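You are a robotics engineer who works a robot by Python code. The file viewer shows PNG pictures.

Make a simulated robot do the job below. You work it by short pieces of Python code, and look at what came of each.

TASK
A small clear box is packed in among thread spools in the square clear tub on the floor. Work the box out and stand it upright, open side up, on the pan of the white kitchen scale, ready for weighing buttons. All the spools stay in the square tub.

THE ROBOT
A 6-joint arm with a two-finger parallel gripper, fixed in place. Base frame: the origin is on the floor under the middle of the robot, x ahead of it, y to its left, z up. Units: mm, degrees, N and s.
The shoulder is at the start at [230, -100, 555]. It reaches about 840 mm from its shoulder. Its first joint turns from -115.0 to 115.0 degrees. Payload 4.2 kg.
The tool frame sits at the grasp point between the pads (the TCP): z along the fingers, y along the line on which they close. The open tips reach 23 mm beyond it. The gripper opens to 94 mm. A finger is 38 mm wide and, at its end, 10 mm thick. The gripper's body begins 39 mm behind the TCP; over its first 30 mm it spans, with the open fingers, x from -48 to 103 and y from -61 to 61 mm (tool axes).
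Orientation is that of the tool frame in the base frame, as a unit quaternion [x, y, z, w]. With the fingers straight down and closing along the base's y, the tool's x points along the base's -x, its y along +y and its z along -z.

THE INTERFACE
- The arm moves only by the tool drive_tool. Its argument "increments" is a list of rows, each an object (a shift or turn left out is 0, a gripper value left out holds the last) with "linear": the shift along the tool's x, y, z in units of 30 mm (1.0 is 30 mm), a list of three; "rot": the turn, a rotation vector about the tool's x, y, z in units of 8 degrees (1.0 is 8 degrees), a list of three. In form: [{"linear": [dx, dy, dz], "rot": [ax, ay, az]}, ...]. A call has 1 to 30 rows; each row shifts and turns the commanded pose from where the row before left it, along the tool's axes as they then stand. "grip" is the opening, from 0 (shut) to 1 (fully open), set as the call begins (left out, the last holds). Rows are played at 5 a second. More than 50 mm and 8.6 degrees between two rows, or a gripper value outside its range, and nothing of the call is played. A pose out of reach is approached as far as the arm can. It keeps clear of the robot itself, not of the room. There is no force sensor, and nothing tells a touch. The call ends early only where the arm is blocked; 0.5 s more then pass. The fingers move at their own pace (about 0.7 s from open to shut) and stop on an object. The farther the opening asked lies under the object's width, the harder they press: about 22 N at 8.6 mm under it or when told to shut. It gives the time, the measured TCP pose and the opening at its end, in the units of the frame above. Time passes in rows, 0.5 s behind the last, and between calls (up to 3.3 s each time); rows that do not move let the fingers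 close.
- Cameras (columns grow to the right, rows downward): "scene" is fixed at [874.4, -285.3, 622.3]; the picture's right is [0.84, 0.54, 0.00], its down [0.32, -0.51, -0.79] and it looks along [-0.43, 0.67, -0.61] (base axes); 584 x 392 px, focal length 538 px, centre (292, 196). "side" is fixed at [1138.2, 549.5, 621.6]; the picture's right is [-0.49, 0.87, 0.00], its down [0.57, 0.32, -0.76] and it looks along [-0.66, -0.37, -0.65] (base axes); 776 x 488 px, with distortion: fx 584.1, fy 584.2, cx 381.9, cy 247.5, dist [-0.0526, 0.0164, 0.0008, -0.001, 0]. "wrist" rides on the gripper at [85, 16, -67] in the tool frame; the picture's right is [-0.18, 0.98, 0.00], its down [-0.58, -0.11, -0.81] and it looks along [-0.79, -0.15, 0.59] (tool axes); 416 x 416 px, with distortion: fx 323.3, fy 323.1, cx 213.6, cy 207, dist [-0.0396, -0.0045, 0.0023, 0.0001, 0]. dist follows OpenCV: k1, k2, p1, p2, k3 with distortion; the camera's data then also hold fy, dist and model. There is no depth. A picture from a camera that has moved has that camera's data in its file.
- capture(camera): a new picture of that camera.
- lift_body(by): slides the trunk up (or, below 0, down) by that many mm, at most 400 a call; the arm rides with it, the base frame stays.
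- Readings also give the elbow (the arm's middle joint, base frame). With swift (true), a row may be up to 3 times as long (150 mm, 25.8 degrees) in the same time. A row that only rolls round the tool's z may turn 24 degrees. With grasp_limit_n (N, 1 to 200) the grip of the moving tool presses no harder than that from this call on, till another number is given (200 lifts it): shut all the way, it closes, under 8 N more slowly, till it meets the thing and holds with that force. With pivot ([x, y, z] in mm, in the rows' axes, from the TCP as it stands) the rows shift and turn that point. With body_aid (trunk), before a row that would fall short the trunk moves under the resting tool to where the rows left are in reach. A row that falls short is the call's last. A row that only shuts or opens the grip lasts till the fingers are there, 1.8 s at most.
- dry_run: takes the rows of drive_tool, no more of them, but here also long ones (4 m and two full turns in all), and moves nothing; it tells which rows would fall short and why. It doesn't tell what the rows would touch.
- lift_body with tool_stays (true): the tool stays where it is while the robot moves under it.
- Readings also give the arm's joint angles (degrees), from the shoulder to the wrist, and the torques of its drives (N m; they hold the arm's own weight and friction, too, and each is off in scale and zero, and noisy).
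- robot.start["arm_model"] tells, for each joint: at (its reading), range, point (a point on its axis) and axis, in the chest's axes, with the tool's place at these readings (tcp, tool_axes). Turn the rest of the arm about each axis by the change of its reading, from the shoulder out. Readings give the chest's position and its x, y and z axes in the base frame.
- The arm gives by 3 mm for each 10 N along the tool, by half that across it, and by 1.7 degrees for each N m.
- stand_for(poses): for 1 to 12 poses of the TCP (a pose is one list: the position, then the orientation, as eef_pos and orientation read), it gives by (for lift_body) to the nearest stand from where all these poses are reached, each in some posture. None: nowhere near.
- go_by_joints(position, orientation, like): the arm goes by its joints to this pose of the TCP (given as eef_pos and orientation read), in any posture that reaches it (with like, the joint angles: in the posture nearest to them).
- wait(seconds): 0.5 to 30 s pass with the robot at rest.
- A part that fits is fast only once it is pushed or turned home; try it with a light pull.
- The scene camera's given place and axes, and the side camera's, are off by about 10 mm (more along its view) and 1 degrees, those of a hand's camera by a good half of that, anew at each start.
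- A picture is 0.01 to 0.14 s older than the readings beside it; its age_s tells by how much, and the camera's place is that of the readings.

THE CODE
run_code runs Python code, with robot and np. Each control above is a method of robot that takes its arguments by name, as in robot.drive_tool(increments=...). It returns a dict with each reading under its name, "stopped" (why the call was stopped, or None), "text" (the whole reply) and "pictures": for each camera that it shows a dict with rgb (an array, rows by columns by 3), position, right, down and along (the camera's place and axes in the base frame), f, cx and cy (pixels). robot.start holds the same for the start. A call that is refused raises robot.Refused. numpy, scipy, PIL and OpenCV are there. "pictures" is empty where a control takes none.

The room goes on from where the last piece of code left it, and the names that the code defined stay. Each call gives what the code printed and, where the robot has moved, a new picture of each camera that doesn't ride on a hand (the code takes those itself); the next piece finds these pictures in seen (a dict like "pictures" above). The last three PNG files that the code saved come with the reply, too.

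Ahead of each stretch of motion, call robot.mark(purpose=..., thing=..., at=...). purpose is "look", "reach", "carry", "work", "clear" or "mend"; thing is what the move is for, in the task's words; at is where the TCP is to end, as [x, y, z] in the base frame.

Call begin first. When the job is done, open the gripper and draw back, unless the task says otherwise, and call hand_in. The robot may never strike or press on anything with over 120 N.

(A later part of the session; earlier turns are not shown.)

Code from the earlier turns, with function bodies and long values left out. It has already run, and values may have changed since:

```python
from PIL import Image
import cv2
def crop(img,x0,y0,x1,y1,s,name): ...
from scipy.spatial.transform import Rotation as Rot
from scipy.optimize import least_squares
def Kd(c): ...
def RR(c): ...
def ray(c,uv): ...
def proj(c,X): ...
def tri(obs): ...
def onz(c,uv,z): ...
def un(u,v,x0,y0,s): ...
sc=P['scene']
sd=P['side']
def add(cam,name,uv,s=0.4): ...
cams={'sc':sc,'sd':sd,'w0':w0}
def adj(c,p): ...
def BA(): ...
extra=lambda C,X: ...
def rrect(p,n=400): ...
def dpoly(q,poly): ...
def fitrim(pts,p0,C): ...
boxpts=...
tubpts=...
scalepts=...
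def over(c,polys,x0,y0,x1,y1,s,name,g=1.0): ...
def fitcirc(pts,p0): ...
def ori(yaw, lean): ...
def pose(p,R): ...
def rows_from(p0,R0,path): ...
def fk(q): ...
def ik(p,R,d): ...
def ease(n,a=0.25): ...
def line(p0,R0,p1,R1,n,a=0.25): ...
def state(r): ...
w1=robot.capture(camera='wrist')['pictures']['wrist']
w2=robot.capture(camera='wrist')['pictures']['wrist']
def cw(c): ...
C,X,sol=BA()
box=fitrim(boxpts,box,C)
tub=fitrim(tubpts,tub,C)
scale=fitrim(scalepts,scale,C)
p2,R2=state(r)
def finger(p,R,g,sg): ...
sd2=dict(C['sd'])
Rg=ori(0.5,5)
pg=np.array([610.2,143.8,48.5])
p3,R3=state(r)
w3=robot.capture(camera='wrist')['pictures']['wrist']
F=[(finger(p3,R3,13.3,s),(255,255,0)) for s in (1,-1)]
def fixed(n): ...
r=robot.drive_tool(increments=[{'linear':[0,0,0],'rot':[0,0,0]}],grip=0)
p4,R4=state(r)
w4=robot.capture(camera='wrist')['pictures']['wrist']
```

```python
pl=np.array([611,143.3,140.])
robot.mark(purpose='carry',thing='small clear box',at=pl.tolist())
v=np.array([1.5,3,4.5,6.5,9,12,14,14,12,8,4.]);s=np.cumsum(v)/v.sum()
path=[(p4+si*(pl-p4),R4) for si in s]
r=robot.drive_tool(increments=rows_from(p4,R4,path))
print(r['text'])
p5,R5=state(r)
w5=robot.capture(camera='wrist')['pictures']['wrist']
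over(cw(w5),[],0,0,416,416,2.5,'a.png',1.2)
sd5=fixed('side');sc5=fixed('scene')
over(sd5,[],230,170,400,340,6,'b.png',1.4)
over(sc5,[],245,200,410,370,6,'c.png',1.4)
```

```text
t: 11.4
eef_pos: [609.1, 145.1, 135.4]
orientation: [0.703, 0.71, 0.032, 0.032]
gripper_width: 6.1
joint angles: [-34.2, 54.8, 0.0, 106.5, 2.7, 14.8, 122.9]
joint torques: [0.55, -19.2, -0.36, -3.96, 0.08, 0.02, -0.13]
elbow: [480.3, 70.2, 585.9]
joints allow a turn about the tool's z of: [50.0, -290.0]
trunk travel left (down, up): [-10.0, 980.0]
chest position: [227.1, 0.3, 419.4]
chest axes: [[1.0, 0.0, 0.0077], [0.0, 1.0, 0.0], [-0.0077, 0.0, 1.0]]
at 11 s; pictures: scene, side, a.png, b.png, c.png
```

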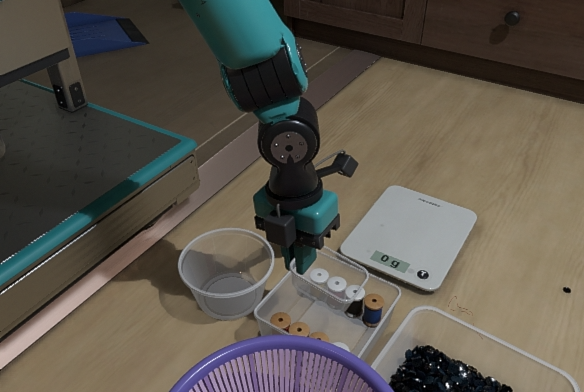

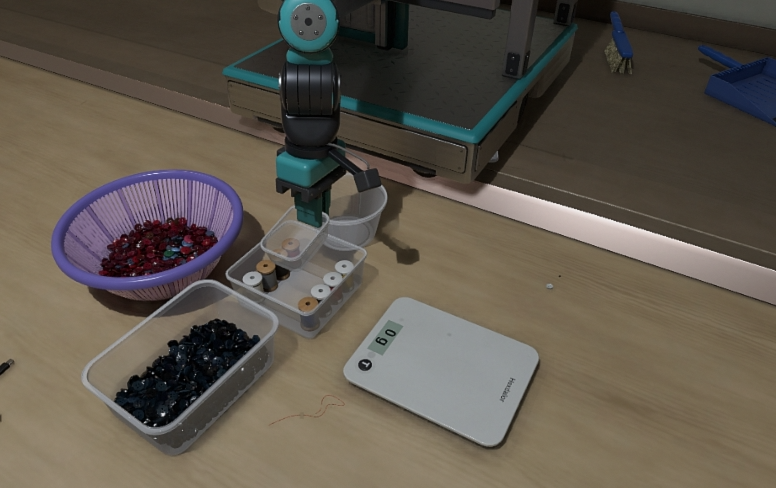

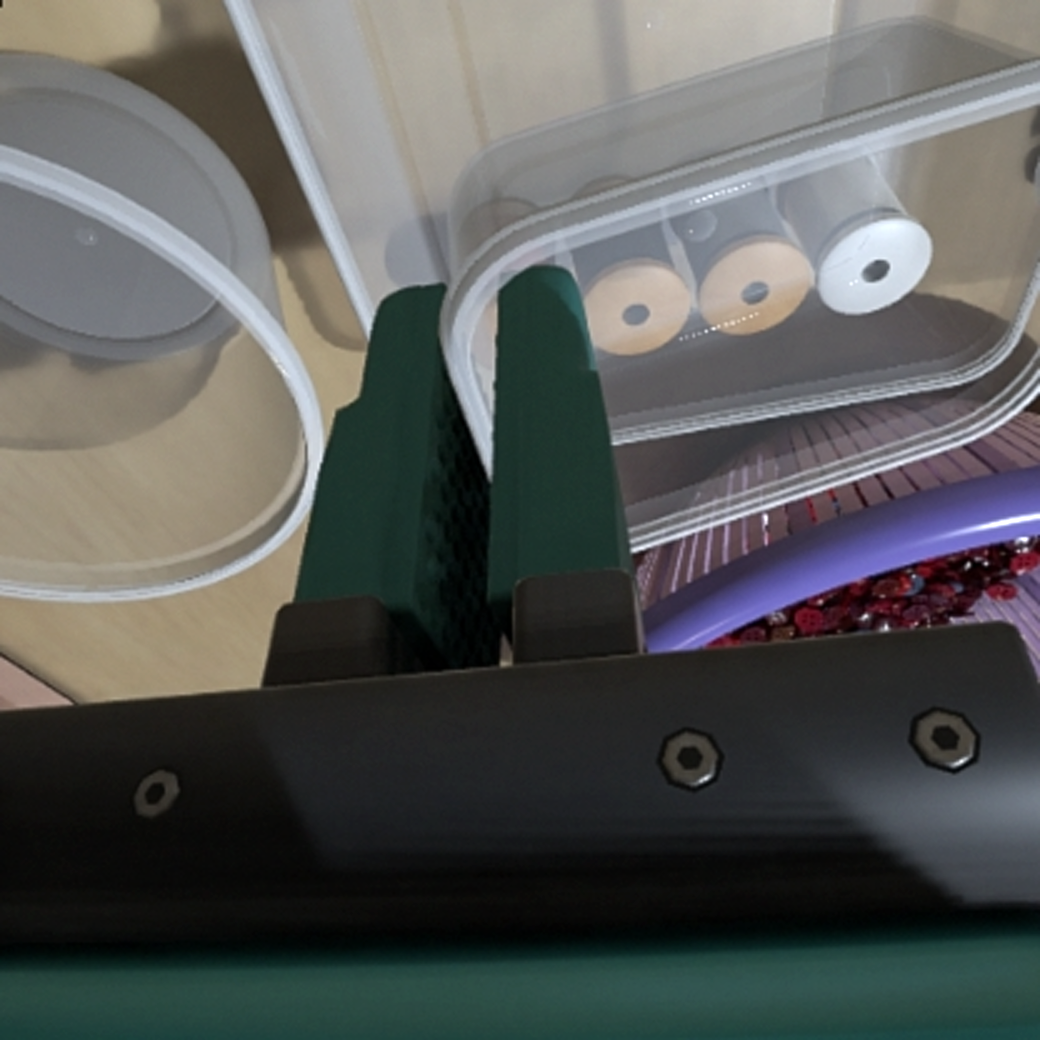

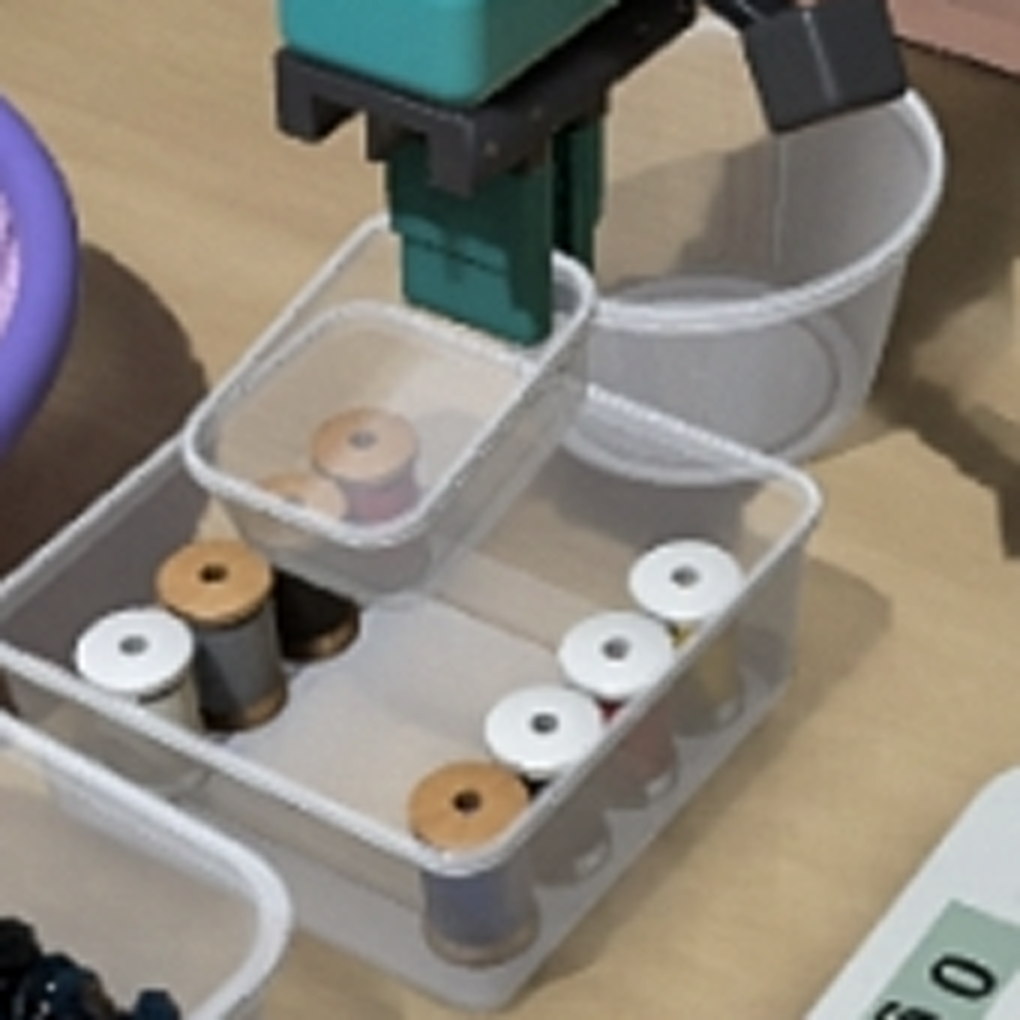

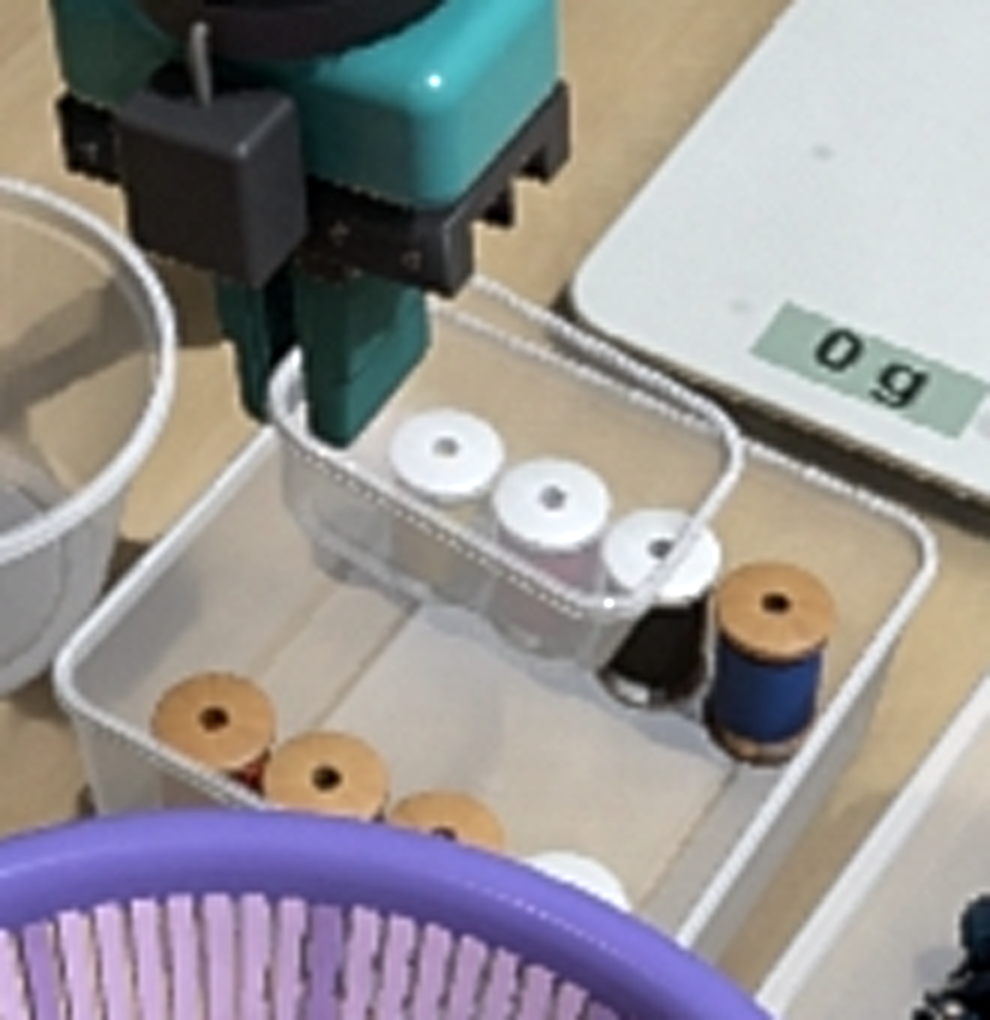

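```python
rim0=rrect([0,0,0,box[3],box[4],box[5],0])
def fit6(pts,x0):
    def res(x):
        R3=x[:3]+Rot.from_euler('xyz',x[3:],degrees=True).apply(rim0);r=[]
        for c,uvs,wt in pts:
            pl=proj(c,R3);r+=[wt*dpoly(np.array(q),pl) for q in uvs]
        return r
    s=least_squares(res,x0);print(s.x,'rms',np.sqrt(np.mean(s.fun**2)));return s.x
psd=[un(*q,230,170,6) for q in [(370,226),(300,305),(230,390),(191,452),(215,487),(290,516),(365,541),(420,515),(490,428),(560,340),(590,295),(565,260)]]
psc=[un(*q,245,200,6) for q in [(277,395),(295,362),(300,440),(400,502),(520,570),(605,610),(650,590),(700,515),(735,455),(700,415),(600,380),(480,325)]]
pw=[un(*q,0,0,2.5) for q in [(450,335),(470,415),(488,465),(490,262),(560,222),(700,178),(850,128),(1020,75),(650,535),(800,485),(950,435),(1020,385)]]
b5=fit6([(sd5,psd,1),(sc5,psc,1),(cw(w5),pw,.5)],[655,145,120,0,8,0])
b5a=fit6([(sd5,psd,1),(sc5,psc,1)],b5)
b5b=fit6([(cw(w5),pw,1)],b5)
Rb=Rot.from_euler('xyz',b5[3:],degrees=True)
bot0=rrect([0,0,-39.5,box[3]-11,box[4]-11,9,0])
L=[(b5[:3]+Rb.apply(rim0),(255,0,0)),(b5[:3]+Rb.apply(bot0),(0,255,0))]
print('lowest',L[1][0][:,2].min())
over(cw(w5),L,0,0,416,416,2.5,'a.png',1.2)
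over(sd5,L,245,190,345,285,10,'b.png',1.4)
over(sc5,L,275,235,385,325,9,'c.png',1.4)
```

```text
[653.3 143.7 119.3  -2.4   9.3   1.8] rms 0.9085451998973096
[653.6 143.9 119.   -3.1   8.7   2.6] rms 1.0113514301345137
[653.1 144.7 120.7  -1.9  10.9   0.2] rms 0.5723472551546234
lowest 73.02924128729197
at 11 s; pictures: a.png, b.png, c.png
```

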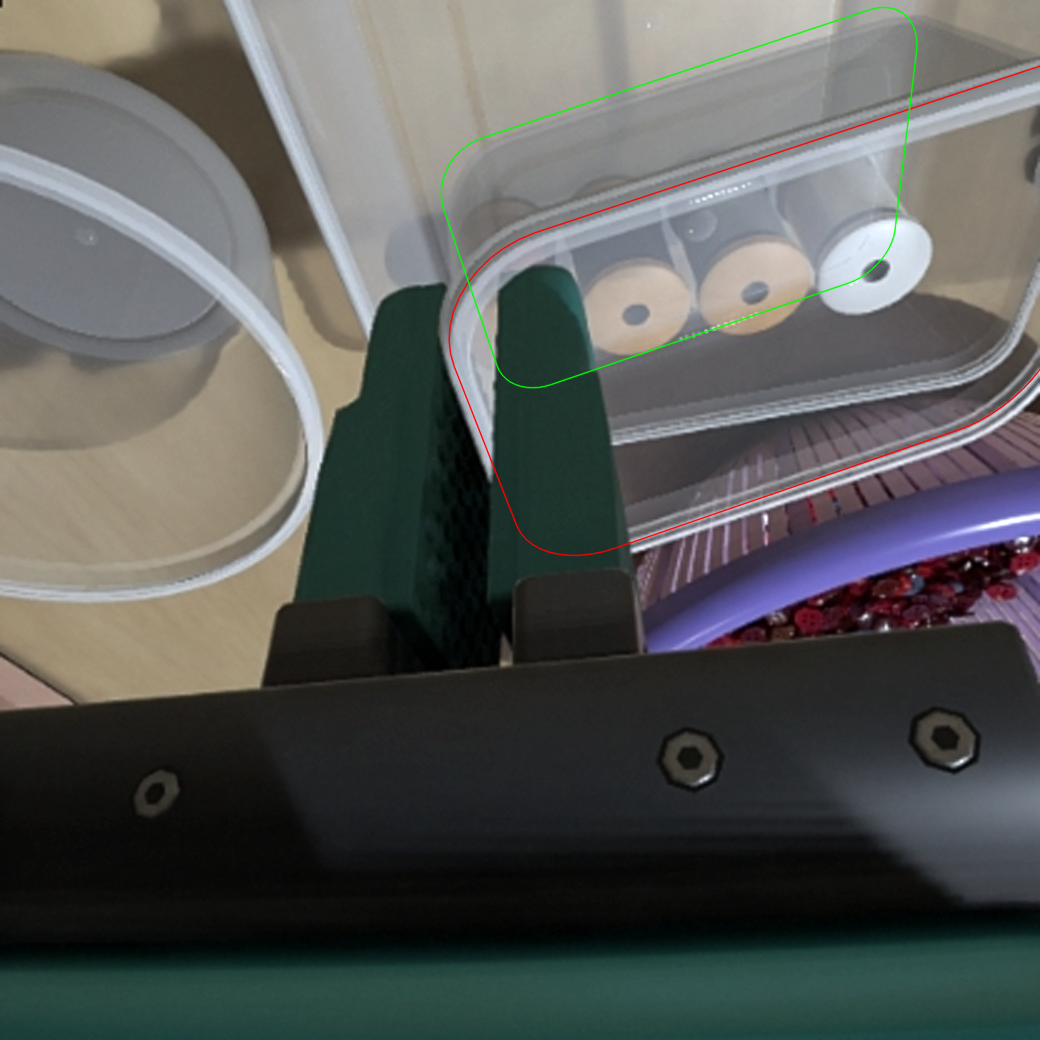

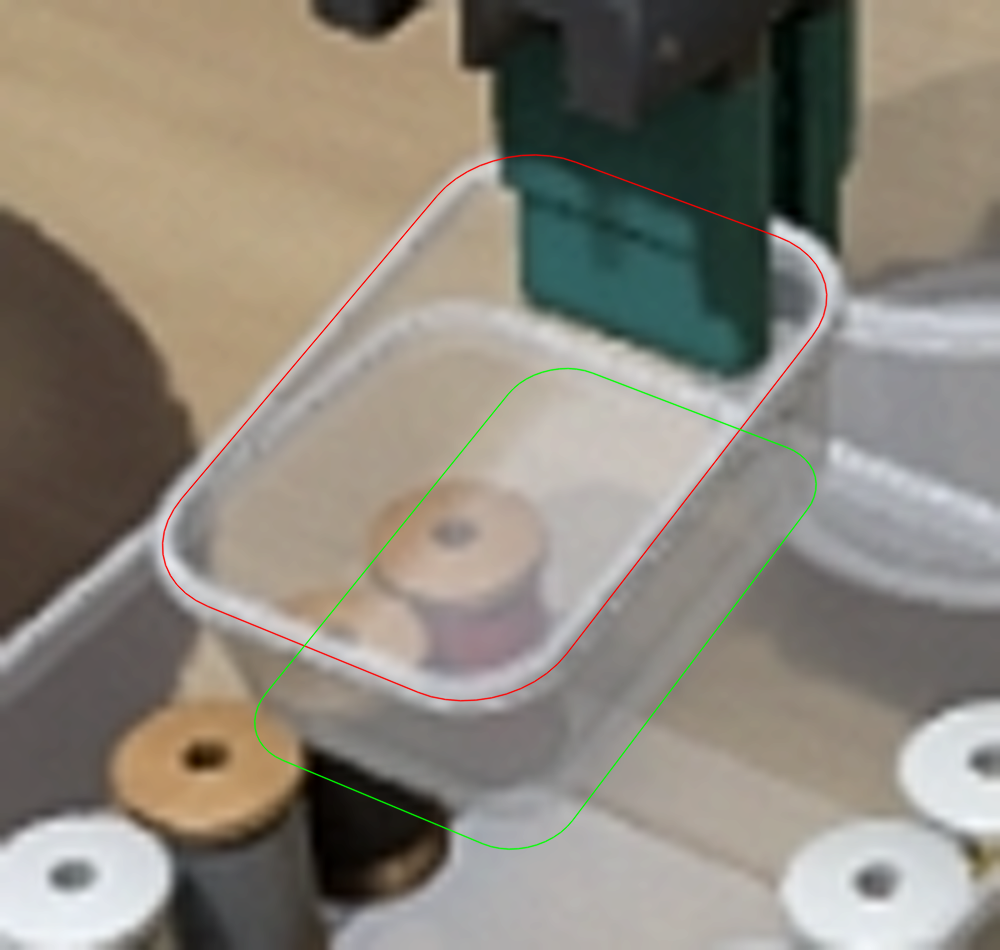

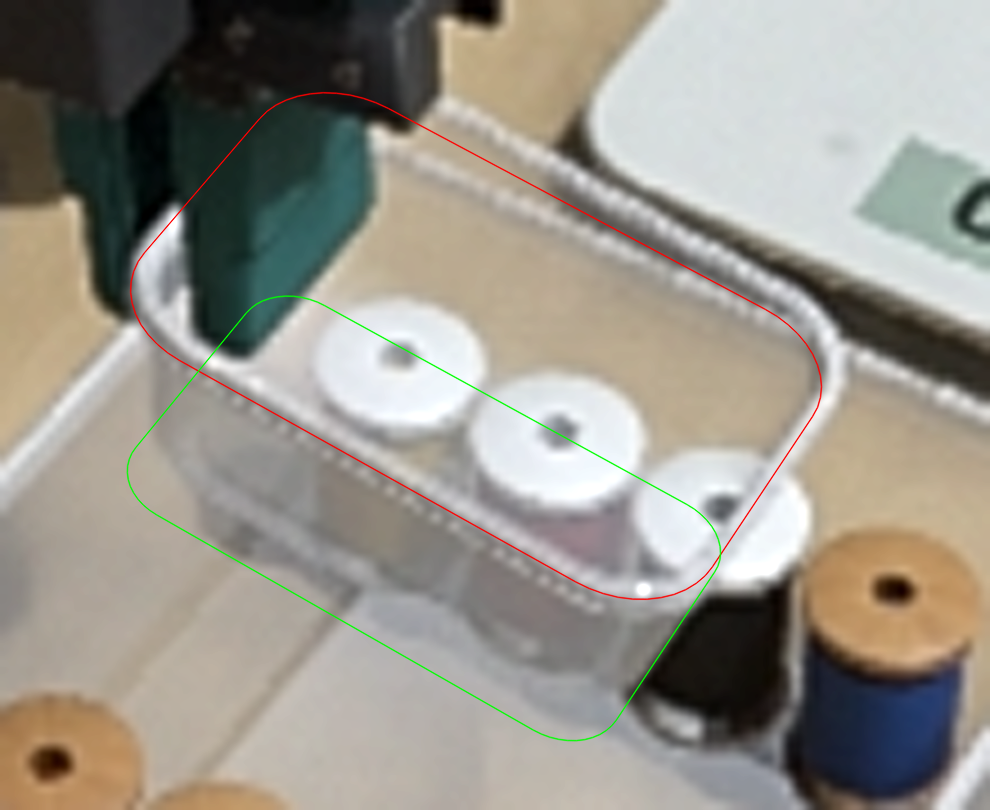

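```python
psc=psc[:-2]+[un(*q,275,235,9) for q in [(450,105),(600,187),(780,287)]]
b5=fit6([(sd5,psd,1),(sc5,psc,1),(cw(w5),pw,.5)],b5)
b5a=fit6([(sd5,psd,1),(sc5,psc,1)],b5)
Rb=Rot.from_euler('xyz',b5[3:],degrees=True)
def enh(c,x0,y0,x1,y1,s,name,polys=[]):
    c=dict(c);im=c['rgb'].astype(float);sub=im[y0:y1,x0:x1]
    lo,hi=np.percentile(sub,12),np.percentile(sub,92)
    c['rgb']=np.clip((im-lo)/(hi-lo)*230+10,0,255).astype(np.uint8)
    over(c,polys,x0,y0,x1,y1,s,name)
def avg(n,k=8):
    cs=[robot.capture(camera=n)['pictures'][n] for i in range(k)]
    c=cw(cs[0]) if n=='wrist' else dict(C[{'side':'sd','scene':'sc'}[n]])
    c['rgb']=np.mean([x['rgb'] for x in cs],0).round().astype(np.uint8);return c
sd5=avg('side');sc5=avg('scene');w5a=avg('wrist')
bot0=rrect([0,0,-36,box[3]-14,box[4]-14,8,0])
L=[(b5[:3]+Rb.apply(bot0),(0,255,0))]
enh(w5a,150,0,416,240,4,'a.png',L)
enh(sd5,245,190,345,285,10,'b.png',L)
enh(sc5,275,235,385,325,9,'c.png',L)
```

```text
[653.7 145.3 121.   -0.5  10.3   0.6] rms 0.6091164369899049
[654.3 145.3 120.9   1.1  10.6   0.6] rms 0.4641896057255589
at 11 s; pictures: a.png, b.png, c.png
```

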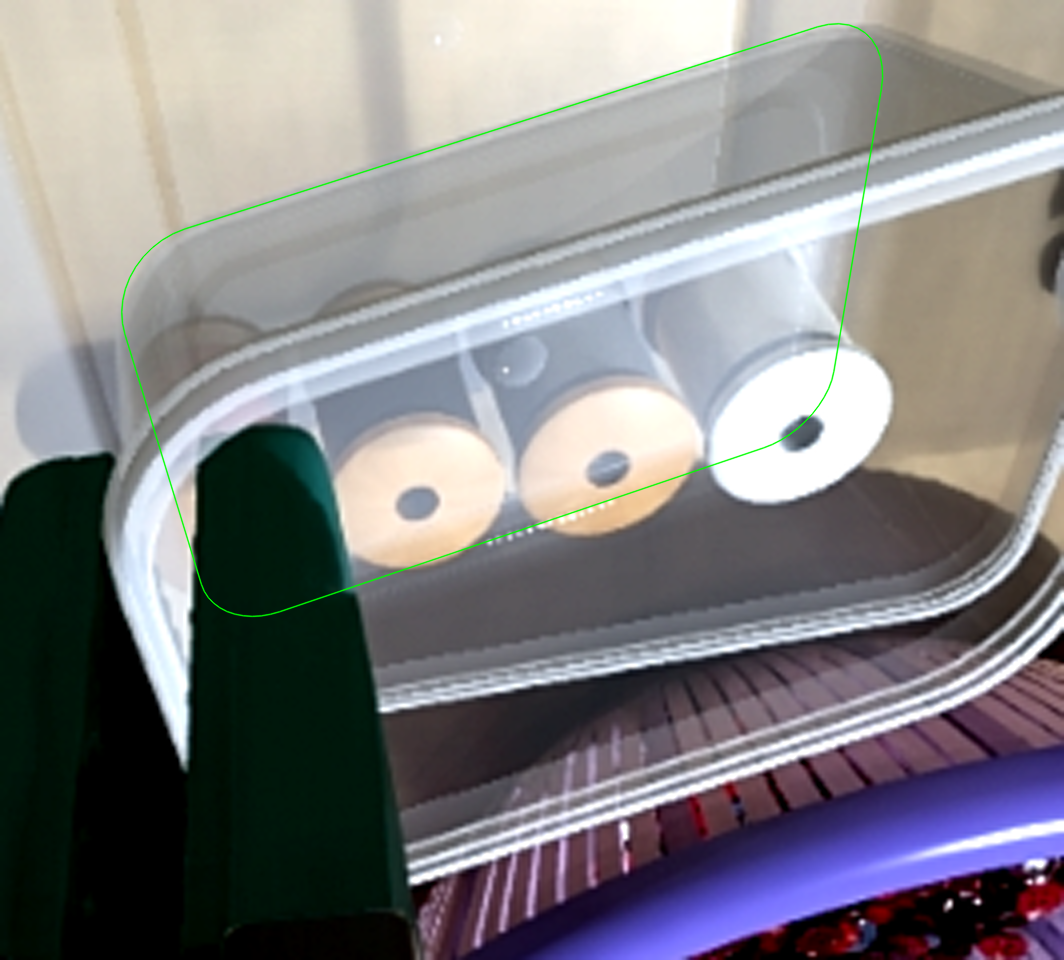

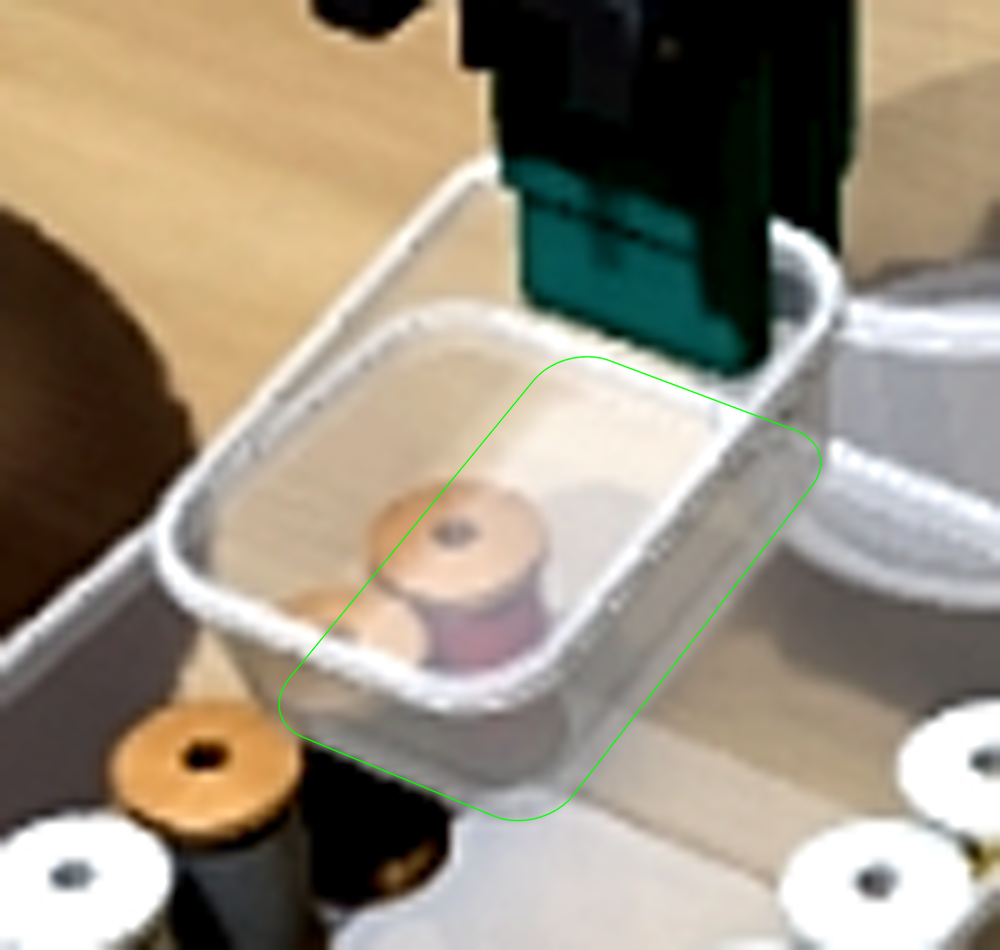

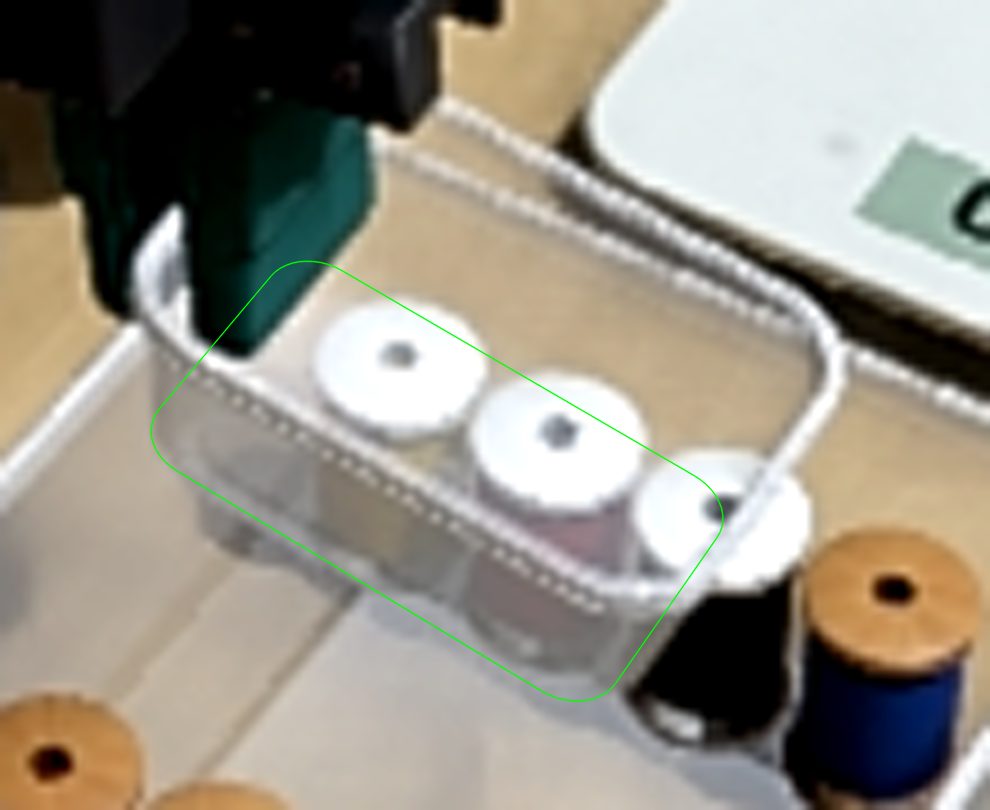

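```python
Rb=Rot.from_euler('xyz',[0,10.4,0.6],degrees=True);pb=np.array([653.9,145.3,121.])
Rrel=Rb.inv()*R5;prel=Rb.inv().apply(p5-pb)
Rend=Rot.from_euler('z',0.5,degrees=True)
ctrl=np.array([pb,[660,230,132],[679,396,150],[679,396,100],[679,396,56.5]])
from math import comb
tt=np.linspace(0,1,400)
cur=sum(comb(4,i)*((1-tt)**(4-i)*tt**i)[:,None]*ctrl[i] for i in range(5))
al=np.r_[0,np.cumsum(np.linalg.norm(np.diff(cur,axis=0),axis=1))]
v=np.array([4,10,17,23,27,29,29,29,27,24,21,17,13,10,7,5,3,2.]);ss=np.cumsum(v)/v.sum()
path=[];rv=(Rb.inv()*Rend).as_rotvec()
for si in ss:
    c=np.array([np.interp(si*al[-1],al,cur[:,k]) for k in range(3)])
    f=min(1,si/.6);Rk=Rb*Rot.from_rotvec(f*rv)
    path.append((c+Rk.apply(prel),Rk*Rrel))
    print(c,(c+Rk.apply(bot0-[0,0,2]))[:,2].min().round(1))
rows=rows_from(p5,R5,path)
d=robot.dry_run(increments=rows);print(d['text'],path[-1][0])
if 'every row' in d['text']:
    robot.mark(purpose='carry',thing='small clear box',at=path[-1][0].tolist())
    r=robot.drive_tool(increments=rows);print(r['text'])
    p6,R6=state(r)
    sd6=avg('side',4);sc6=avg('scene',4);w6=avg('wrist',2)
    Rk=R6*Rrel.inv();c=p6-Rk.apply(prel);print(c,Rk.as_euler('xyz',degrees=True))
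    L=[(c+Rk.apply(rim0),(255,0,0))]
    over(w6,L,0,0,416,416,2.5,'a.png',1.1)
    over(sd6,L,340,260,550,450,5,'b.png',1.2)
    over(sc6,L,325,150,495,305,6,'c.png',1.2)
```

```text
[654.2 149.2 121.5] 77.2
[655.  159.1 122.7] 78.8
[656.4 175.9 124.7] 81.3
[658.4 198.5 127.1] 84.5
[660.9 225.2 129.3] 87.6
[663.8 253.9 130.8] 90.2
[666.7 282.7 131. ] 91.5
[669.7 311.3 129.5] 91.1
[672.6 337.8 125.6] 87.6
[675.  360.5 118.7] 80.7
[677.  378.4 108.1] 70.1
[678.2 389.1  95.3] 57.3
[678.8 393.8  83.2] 45.2
[678.9 395.4  73.4] 35.4
[679.  395.9  66.5] 28.5
[679.  396.   61.5] 23.5
[679.  396.   58.5] 20.5
[679.  396.   56.5] 18.5
every row is in reach [632.3 395.9  62.6]
t: 15.3
eef_pos: [635.4, 395.1, 63.3]
orientation: [0.7, 0.702, 0.097, 0.092]
gripper_width: 6.1
joint angles: [-55.8, 86.8, 0.0, 43.3, 15.9, 39.9, 134.3]
joint torques: [0.27, -25.89, -0.72, -6.91, 0.34, -0.33, -0.06]
elbow: [426.5, 190.4, 398.1]
joints allow a turn about the tool's z of: [30.0, -300.0]
trunk travel left (down, up): [-10.0, 980.0]
chest position: [227.1, 0.3, 419.4]
chest axes: [[1.0, 0.0, 0.0077], [0.0, 1.0, -0.0001], [-0.0077, 0.0001, 1.0]]
[682.  395.1  57. ] [0.4 0.2 0.3]
at 15 s; pictures: scene, side, a.png, b.png, c.png
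```

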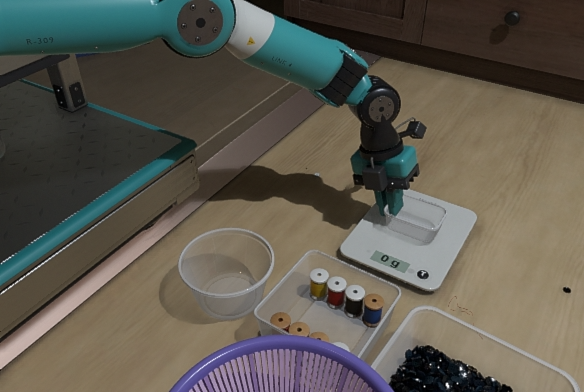

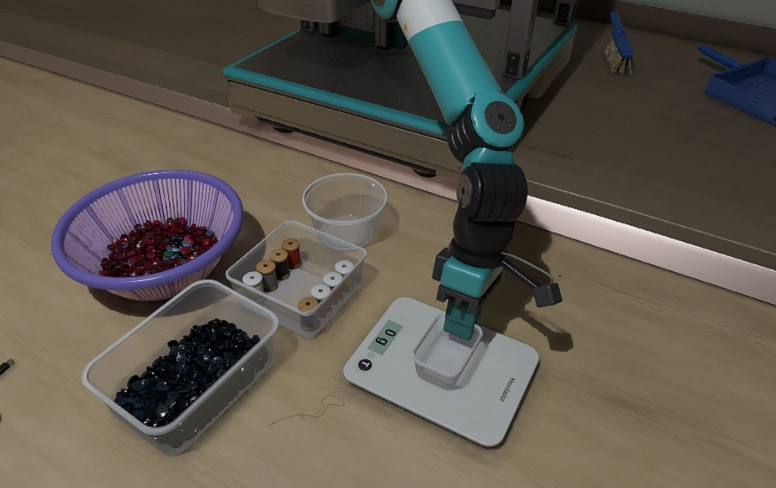

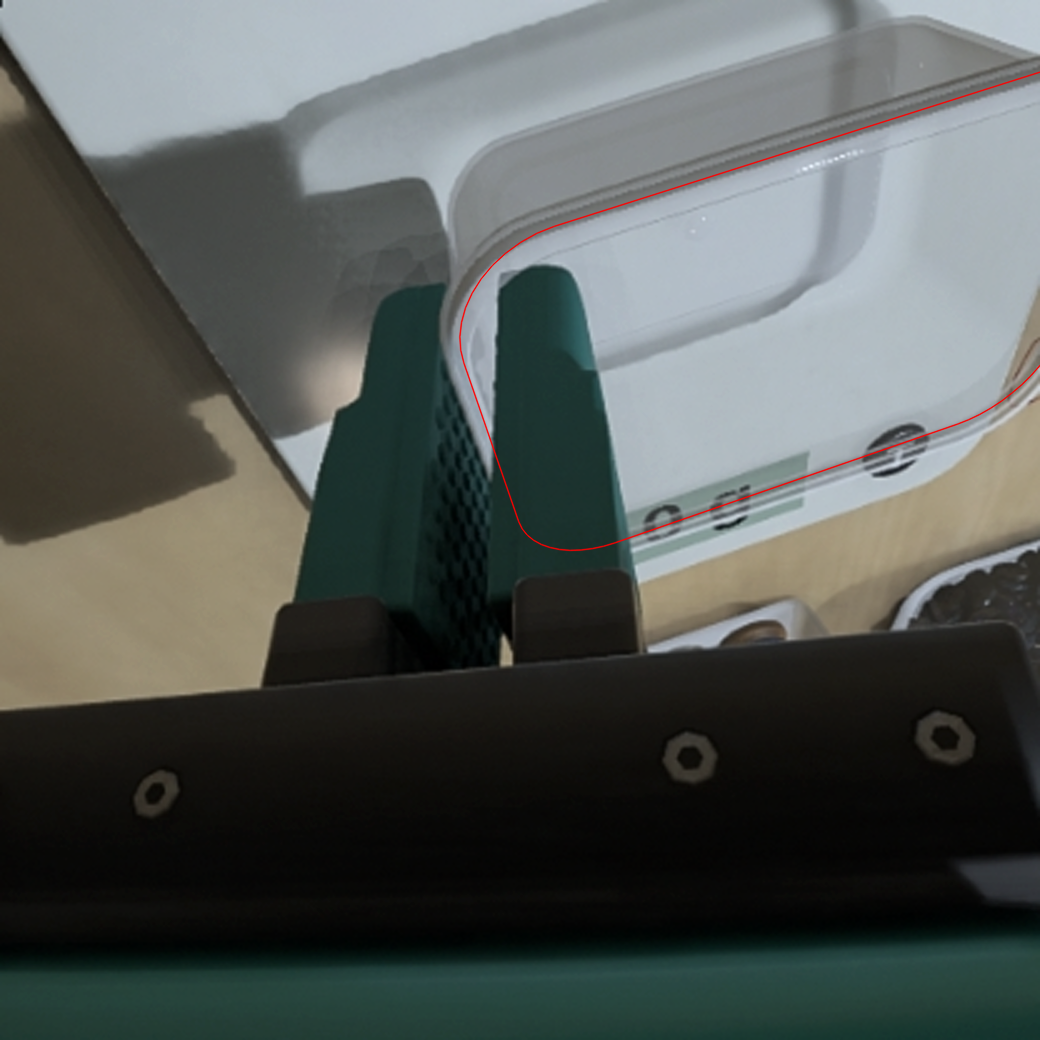

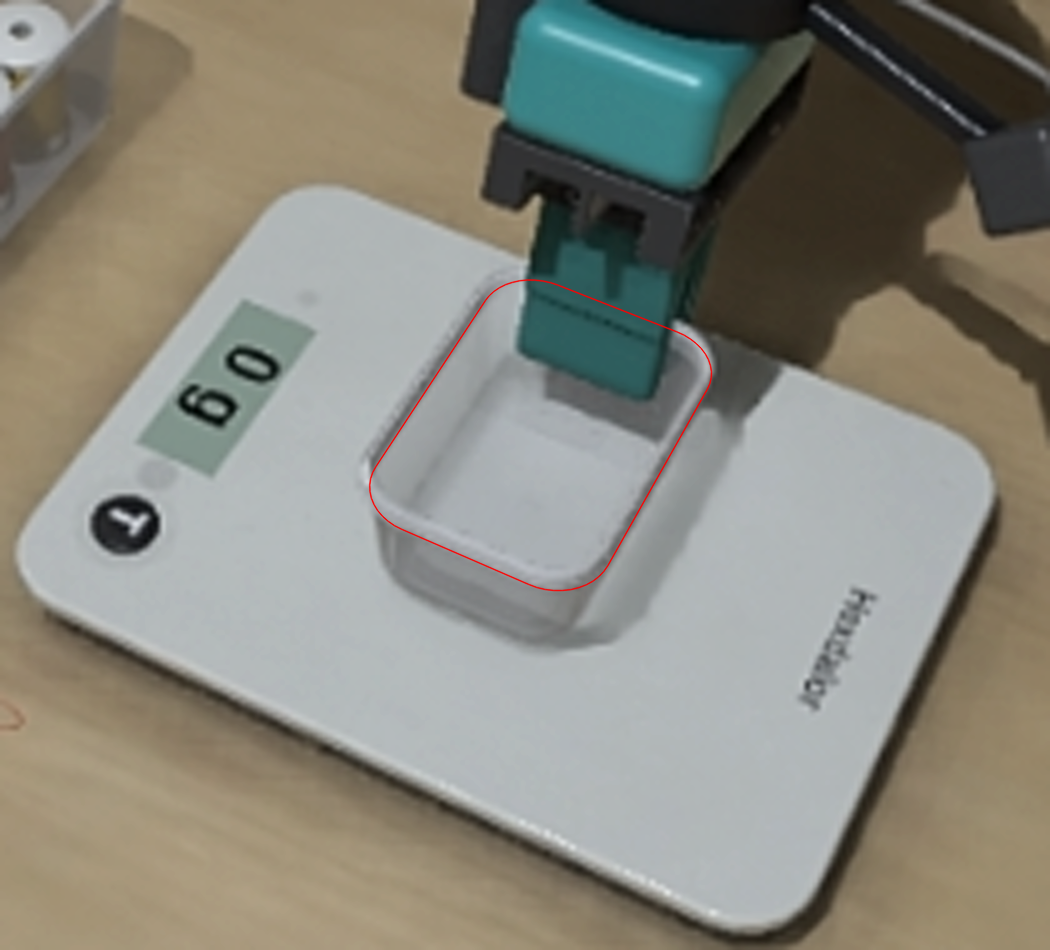

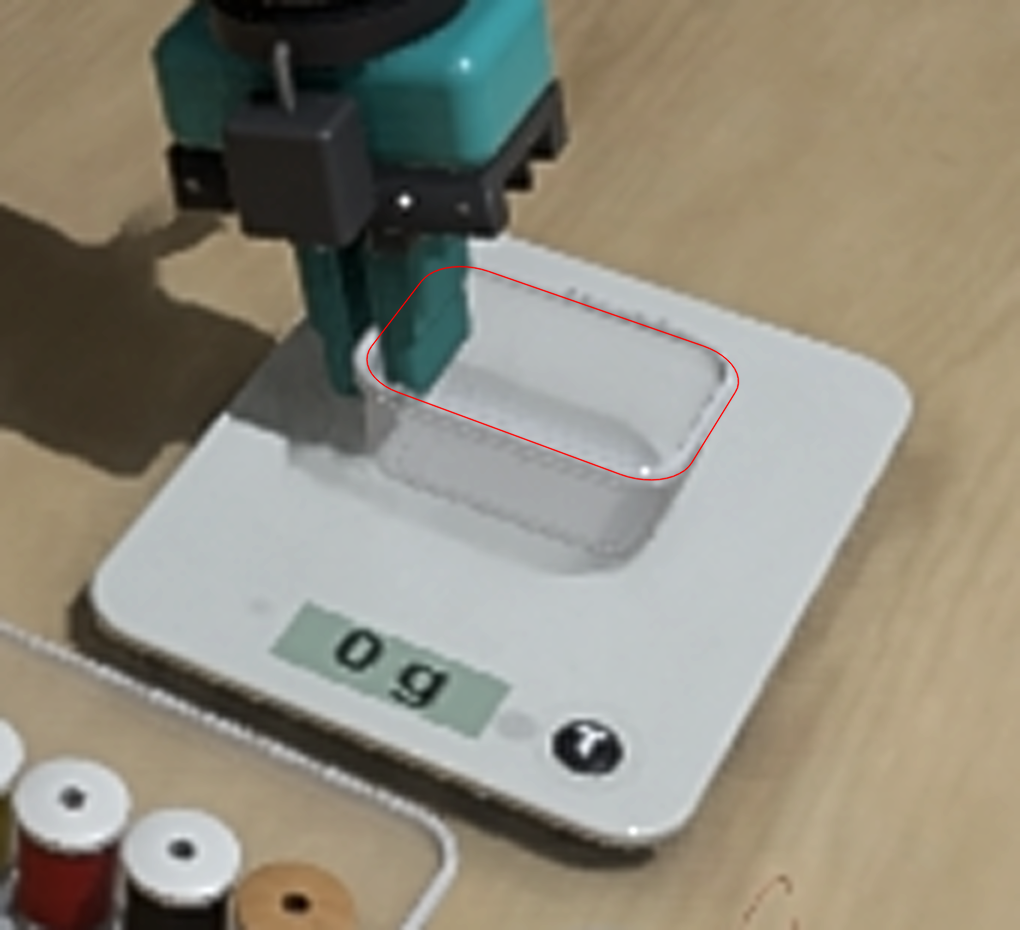

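```python
robot.mark(purpose='carry',thing='small clear box',at=(p6-[0,0,3]).tolist())
r=robot.drive_tool(increments=rows_from(p6,R6,line(p6,R6,p6-[0,0,3],R6,2)));print(r['text'])
p7,R7=state(r)
sd7=avg('side',2);sc7=avg('scene',2);w7=avg('wrist',1)
over(w7,[],0,0,416,416,2.5,'a.png',1.1)
over(sd7,[],340,260,550,450,5,'b.png',1.2)
```

```text
t: 16.0
eef_pos: [633.9, 394.6, 61.8]
orientation: [0.7, 0.702, 0.098, 0.093]
gripper_width: 6.1
joint angles: [-55.9, 87.3, 0.0, 42.9, 15.9, 39.9, 134.3]
joint torques: [-0.16, -24.84, -0.74, -7.03, 0.43, -0.13, -0.09]
elbow: [430.2, 188.9, 396.3]
joints allow a turn about the tool's z of: [30.0, -300.0]
trunk travel left (down, up): [-10.0, 980.0]
chest position: [227.1, 0.3, 419.4]
chest axes: [[1.0, 0.0, 0.0077], [0.0, 1.0, -0.0001], [-0.0077, 0.0001, 1.0]]
at 16 s; pictures: scene, side, a.png, b.png
```

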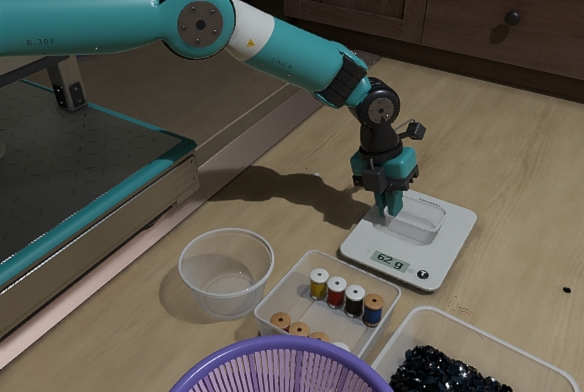

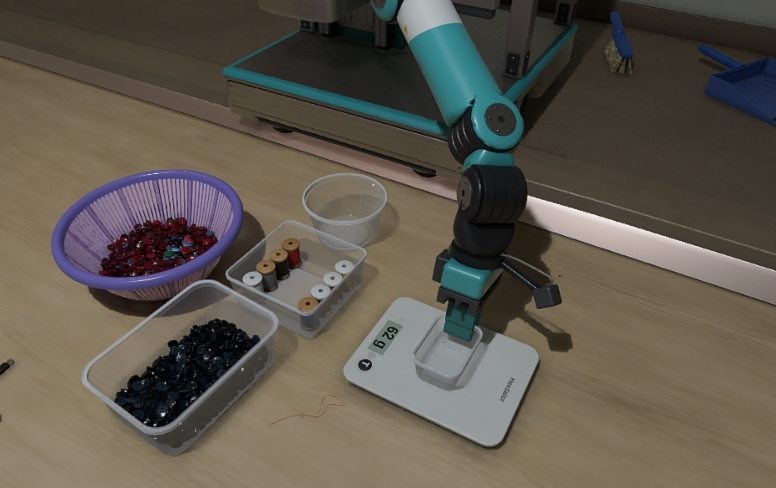

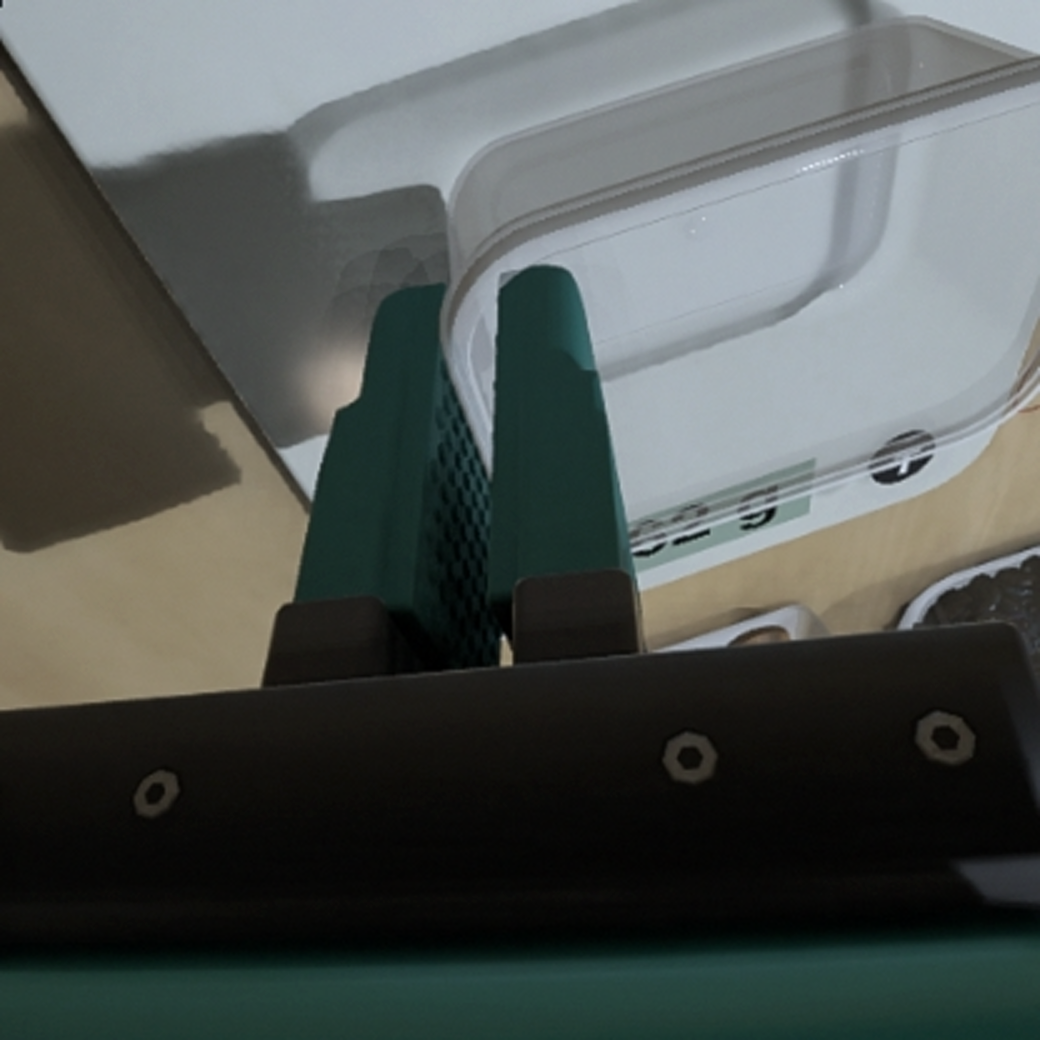

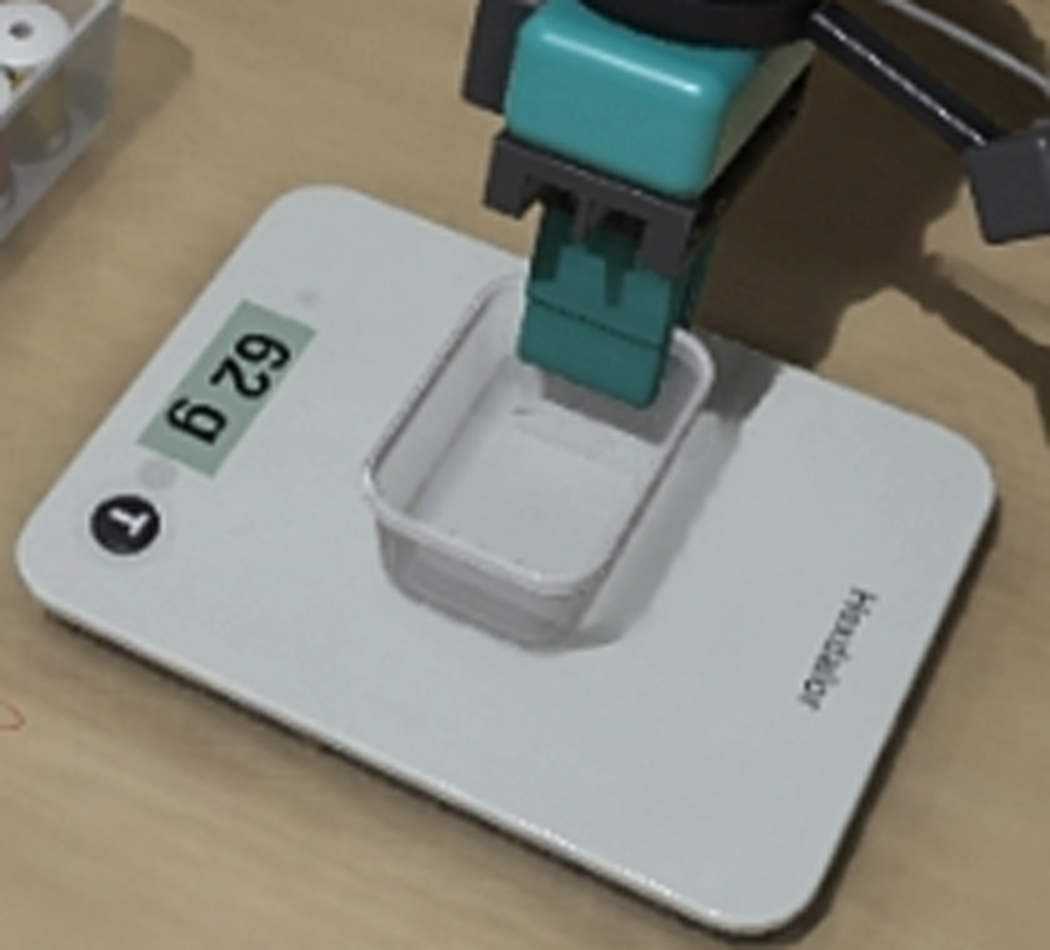

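```python
pe=p7+R7.apply([0,0,-140])+np.array([-10,-15,0])
robot.mark(purpose='clear',thing='small clear box',at=pe.tolist())
r=robot.drive_tool(increments=[{'linear':[0,0,0],'rot':[0,0,0]}],grip=0.3);print(r['gripper_width'],r['eef_pos'])
assert r['gripper_width']>20
p8,R8=state(r)
path=[(p8+R8.apply([0,0,-140*s])+np.array([-10,-15,0])*s**2,R8) for s in ease(8,.35)]
r=robot.drive_tool(increments=rows_from(p8,R8,path),grip=1.0);print(r['text'])
sd9=avg('side',4);sc9=avg('scene',4)
over(sd9,[],210,205,550,455,3.2,'a.png',1.2)
over(sc9,[],240,170,490,380,4.4,'b.png',1.2)
for n,a,b in [('side',sd,sd9),('scene',sc,sc9)]:
    df=np.abs(cv2.GaussianBlur(a['rgb'].astype(float),(0,0),1)-cv2.GaussianBlur(b['rgb'].astype(float),(0,0),1)).max(2)
    if n=='side': Image.fromarray(np.clip(df*6,0,255).astype(np.uint8)).save('c.png')
```

```text
28.0 [634.3, 394.1, 60.9]
t: 18.7
eef_pos: [588.9, 380.6, 196.6]
orientation: [0.7, 0.702, 0.096, 0.093]
gripper_width: 94.1
joint angles: [-58.9, 62.1, 0.0, 71.7, 15.9, 37.0, 137.9]
joint torques: [0.53, -23.42, -0.41, -7.36, 0.5, -0.12, -0.06]
elbow: [399.4, 178.8, 545.9]
joints allow a turn about the tool's z of: [30.0, -310.0]
trunk travel left (down, up): [-10.0, 980.0]
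chest position: [227.1, 0.3, 419.4]
chest axes: [[1.0, 0.0, 0.0077], [0.0, 1.0, -0.0001], [-0.0077, 0.0001, 1.0]]
at 19 s; pictures: scene, side, a.png, b.png, c.png
```

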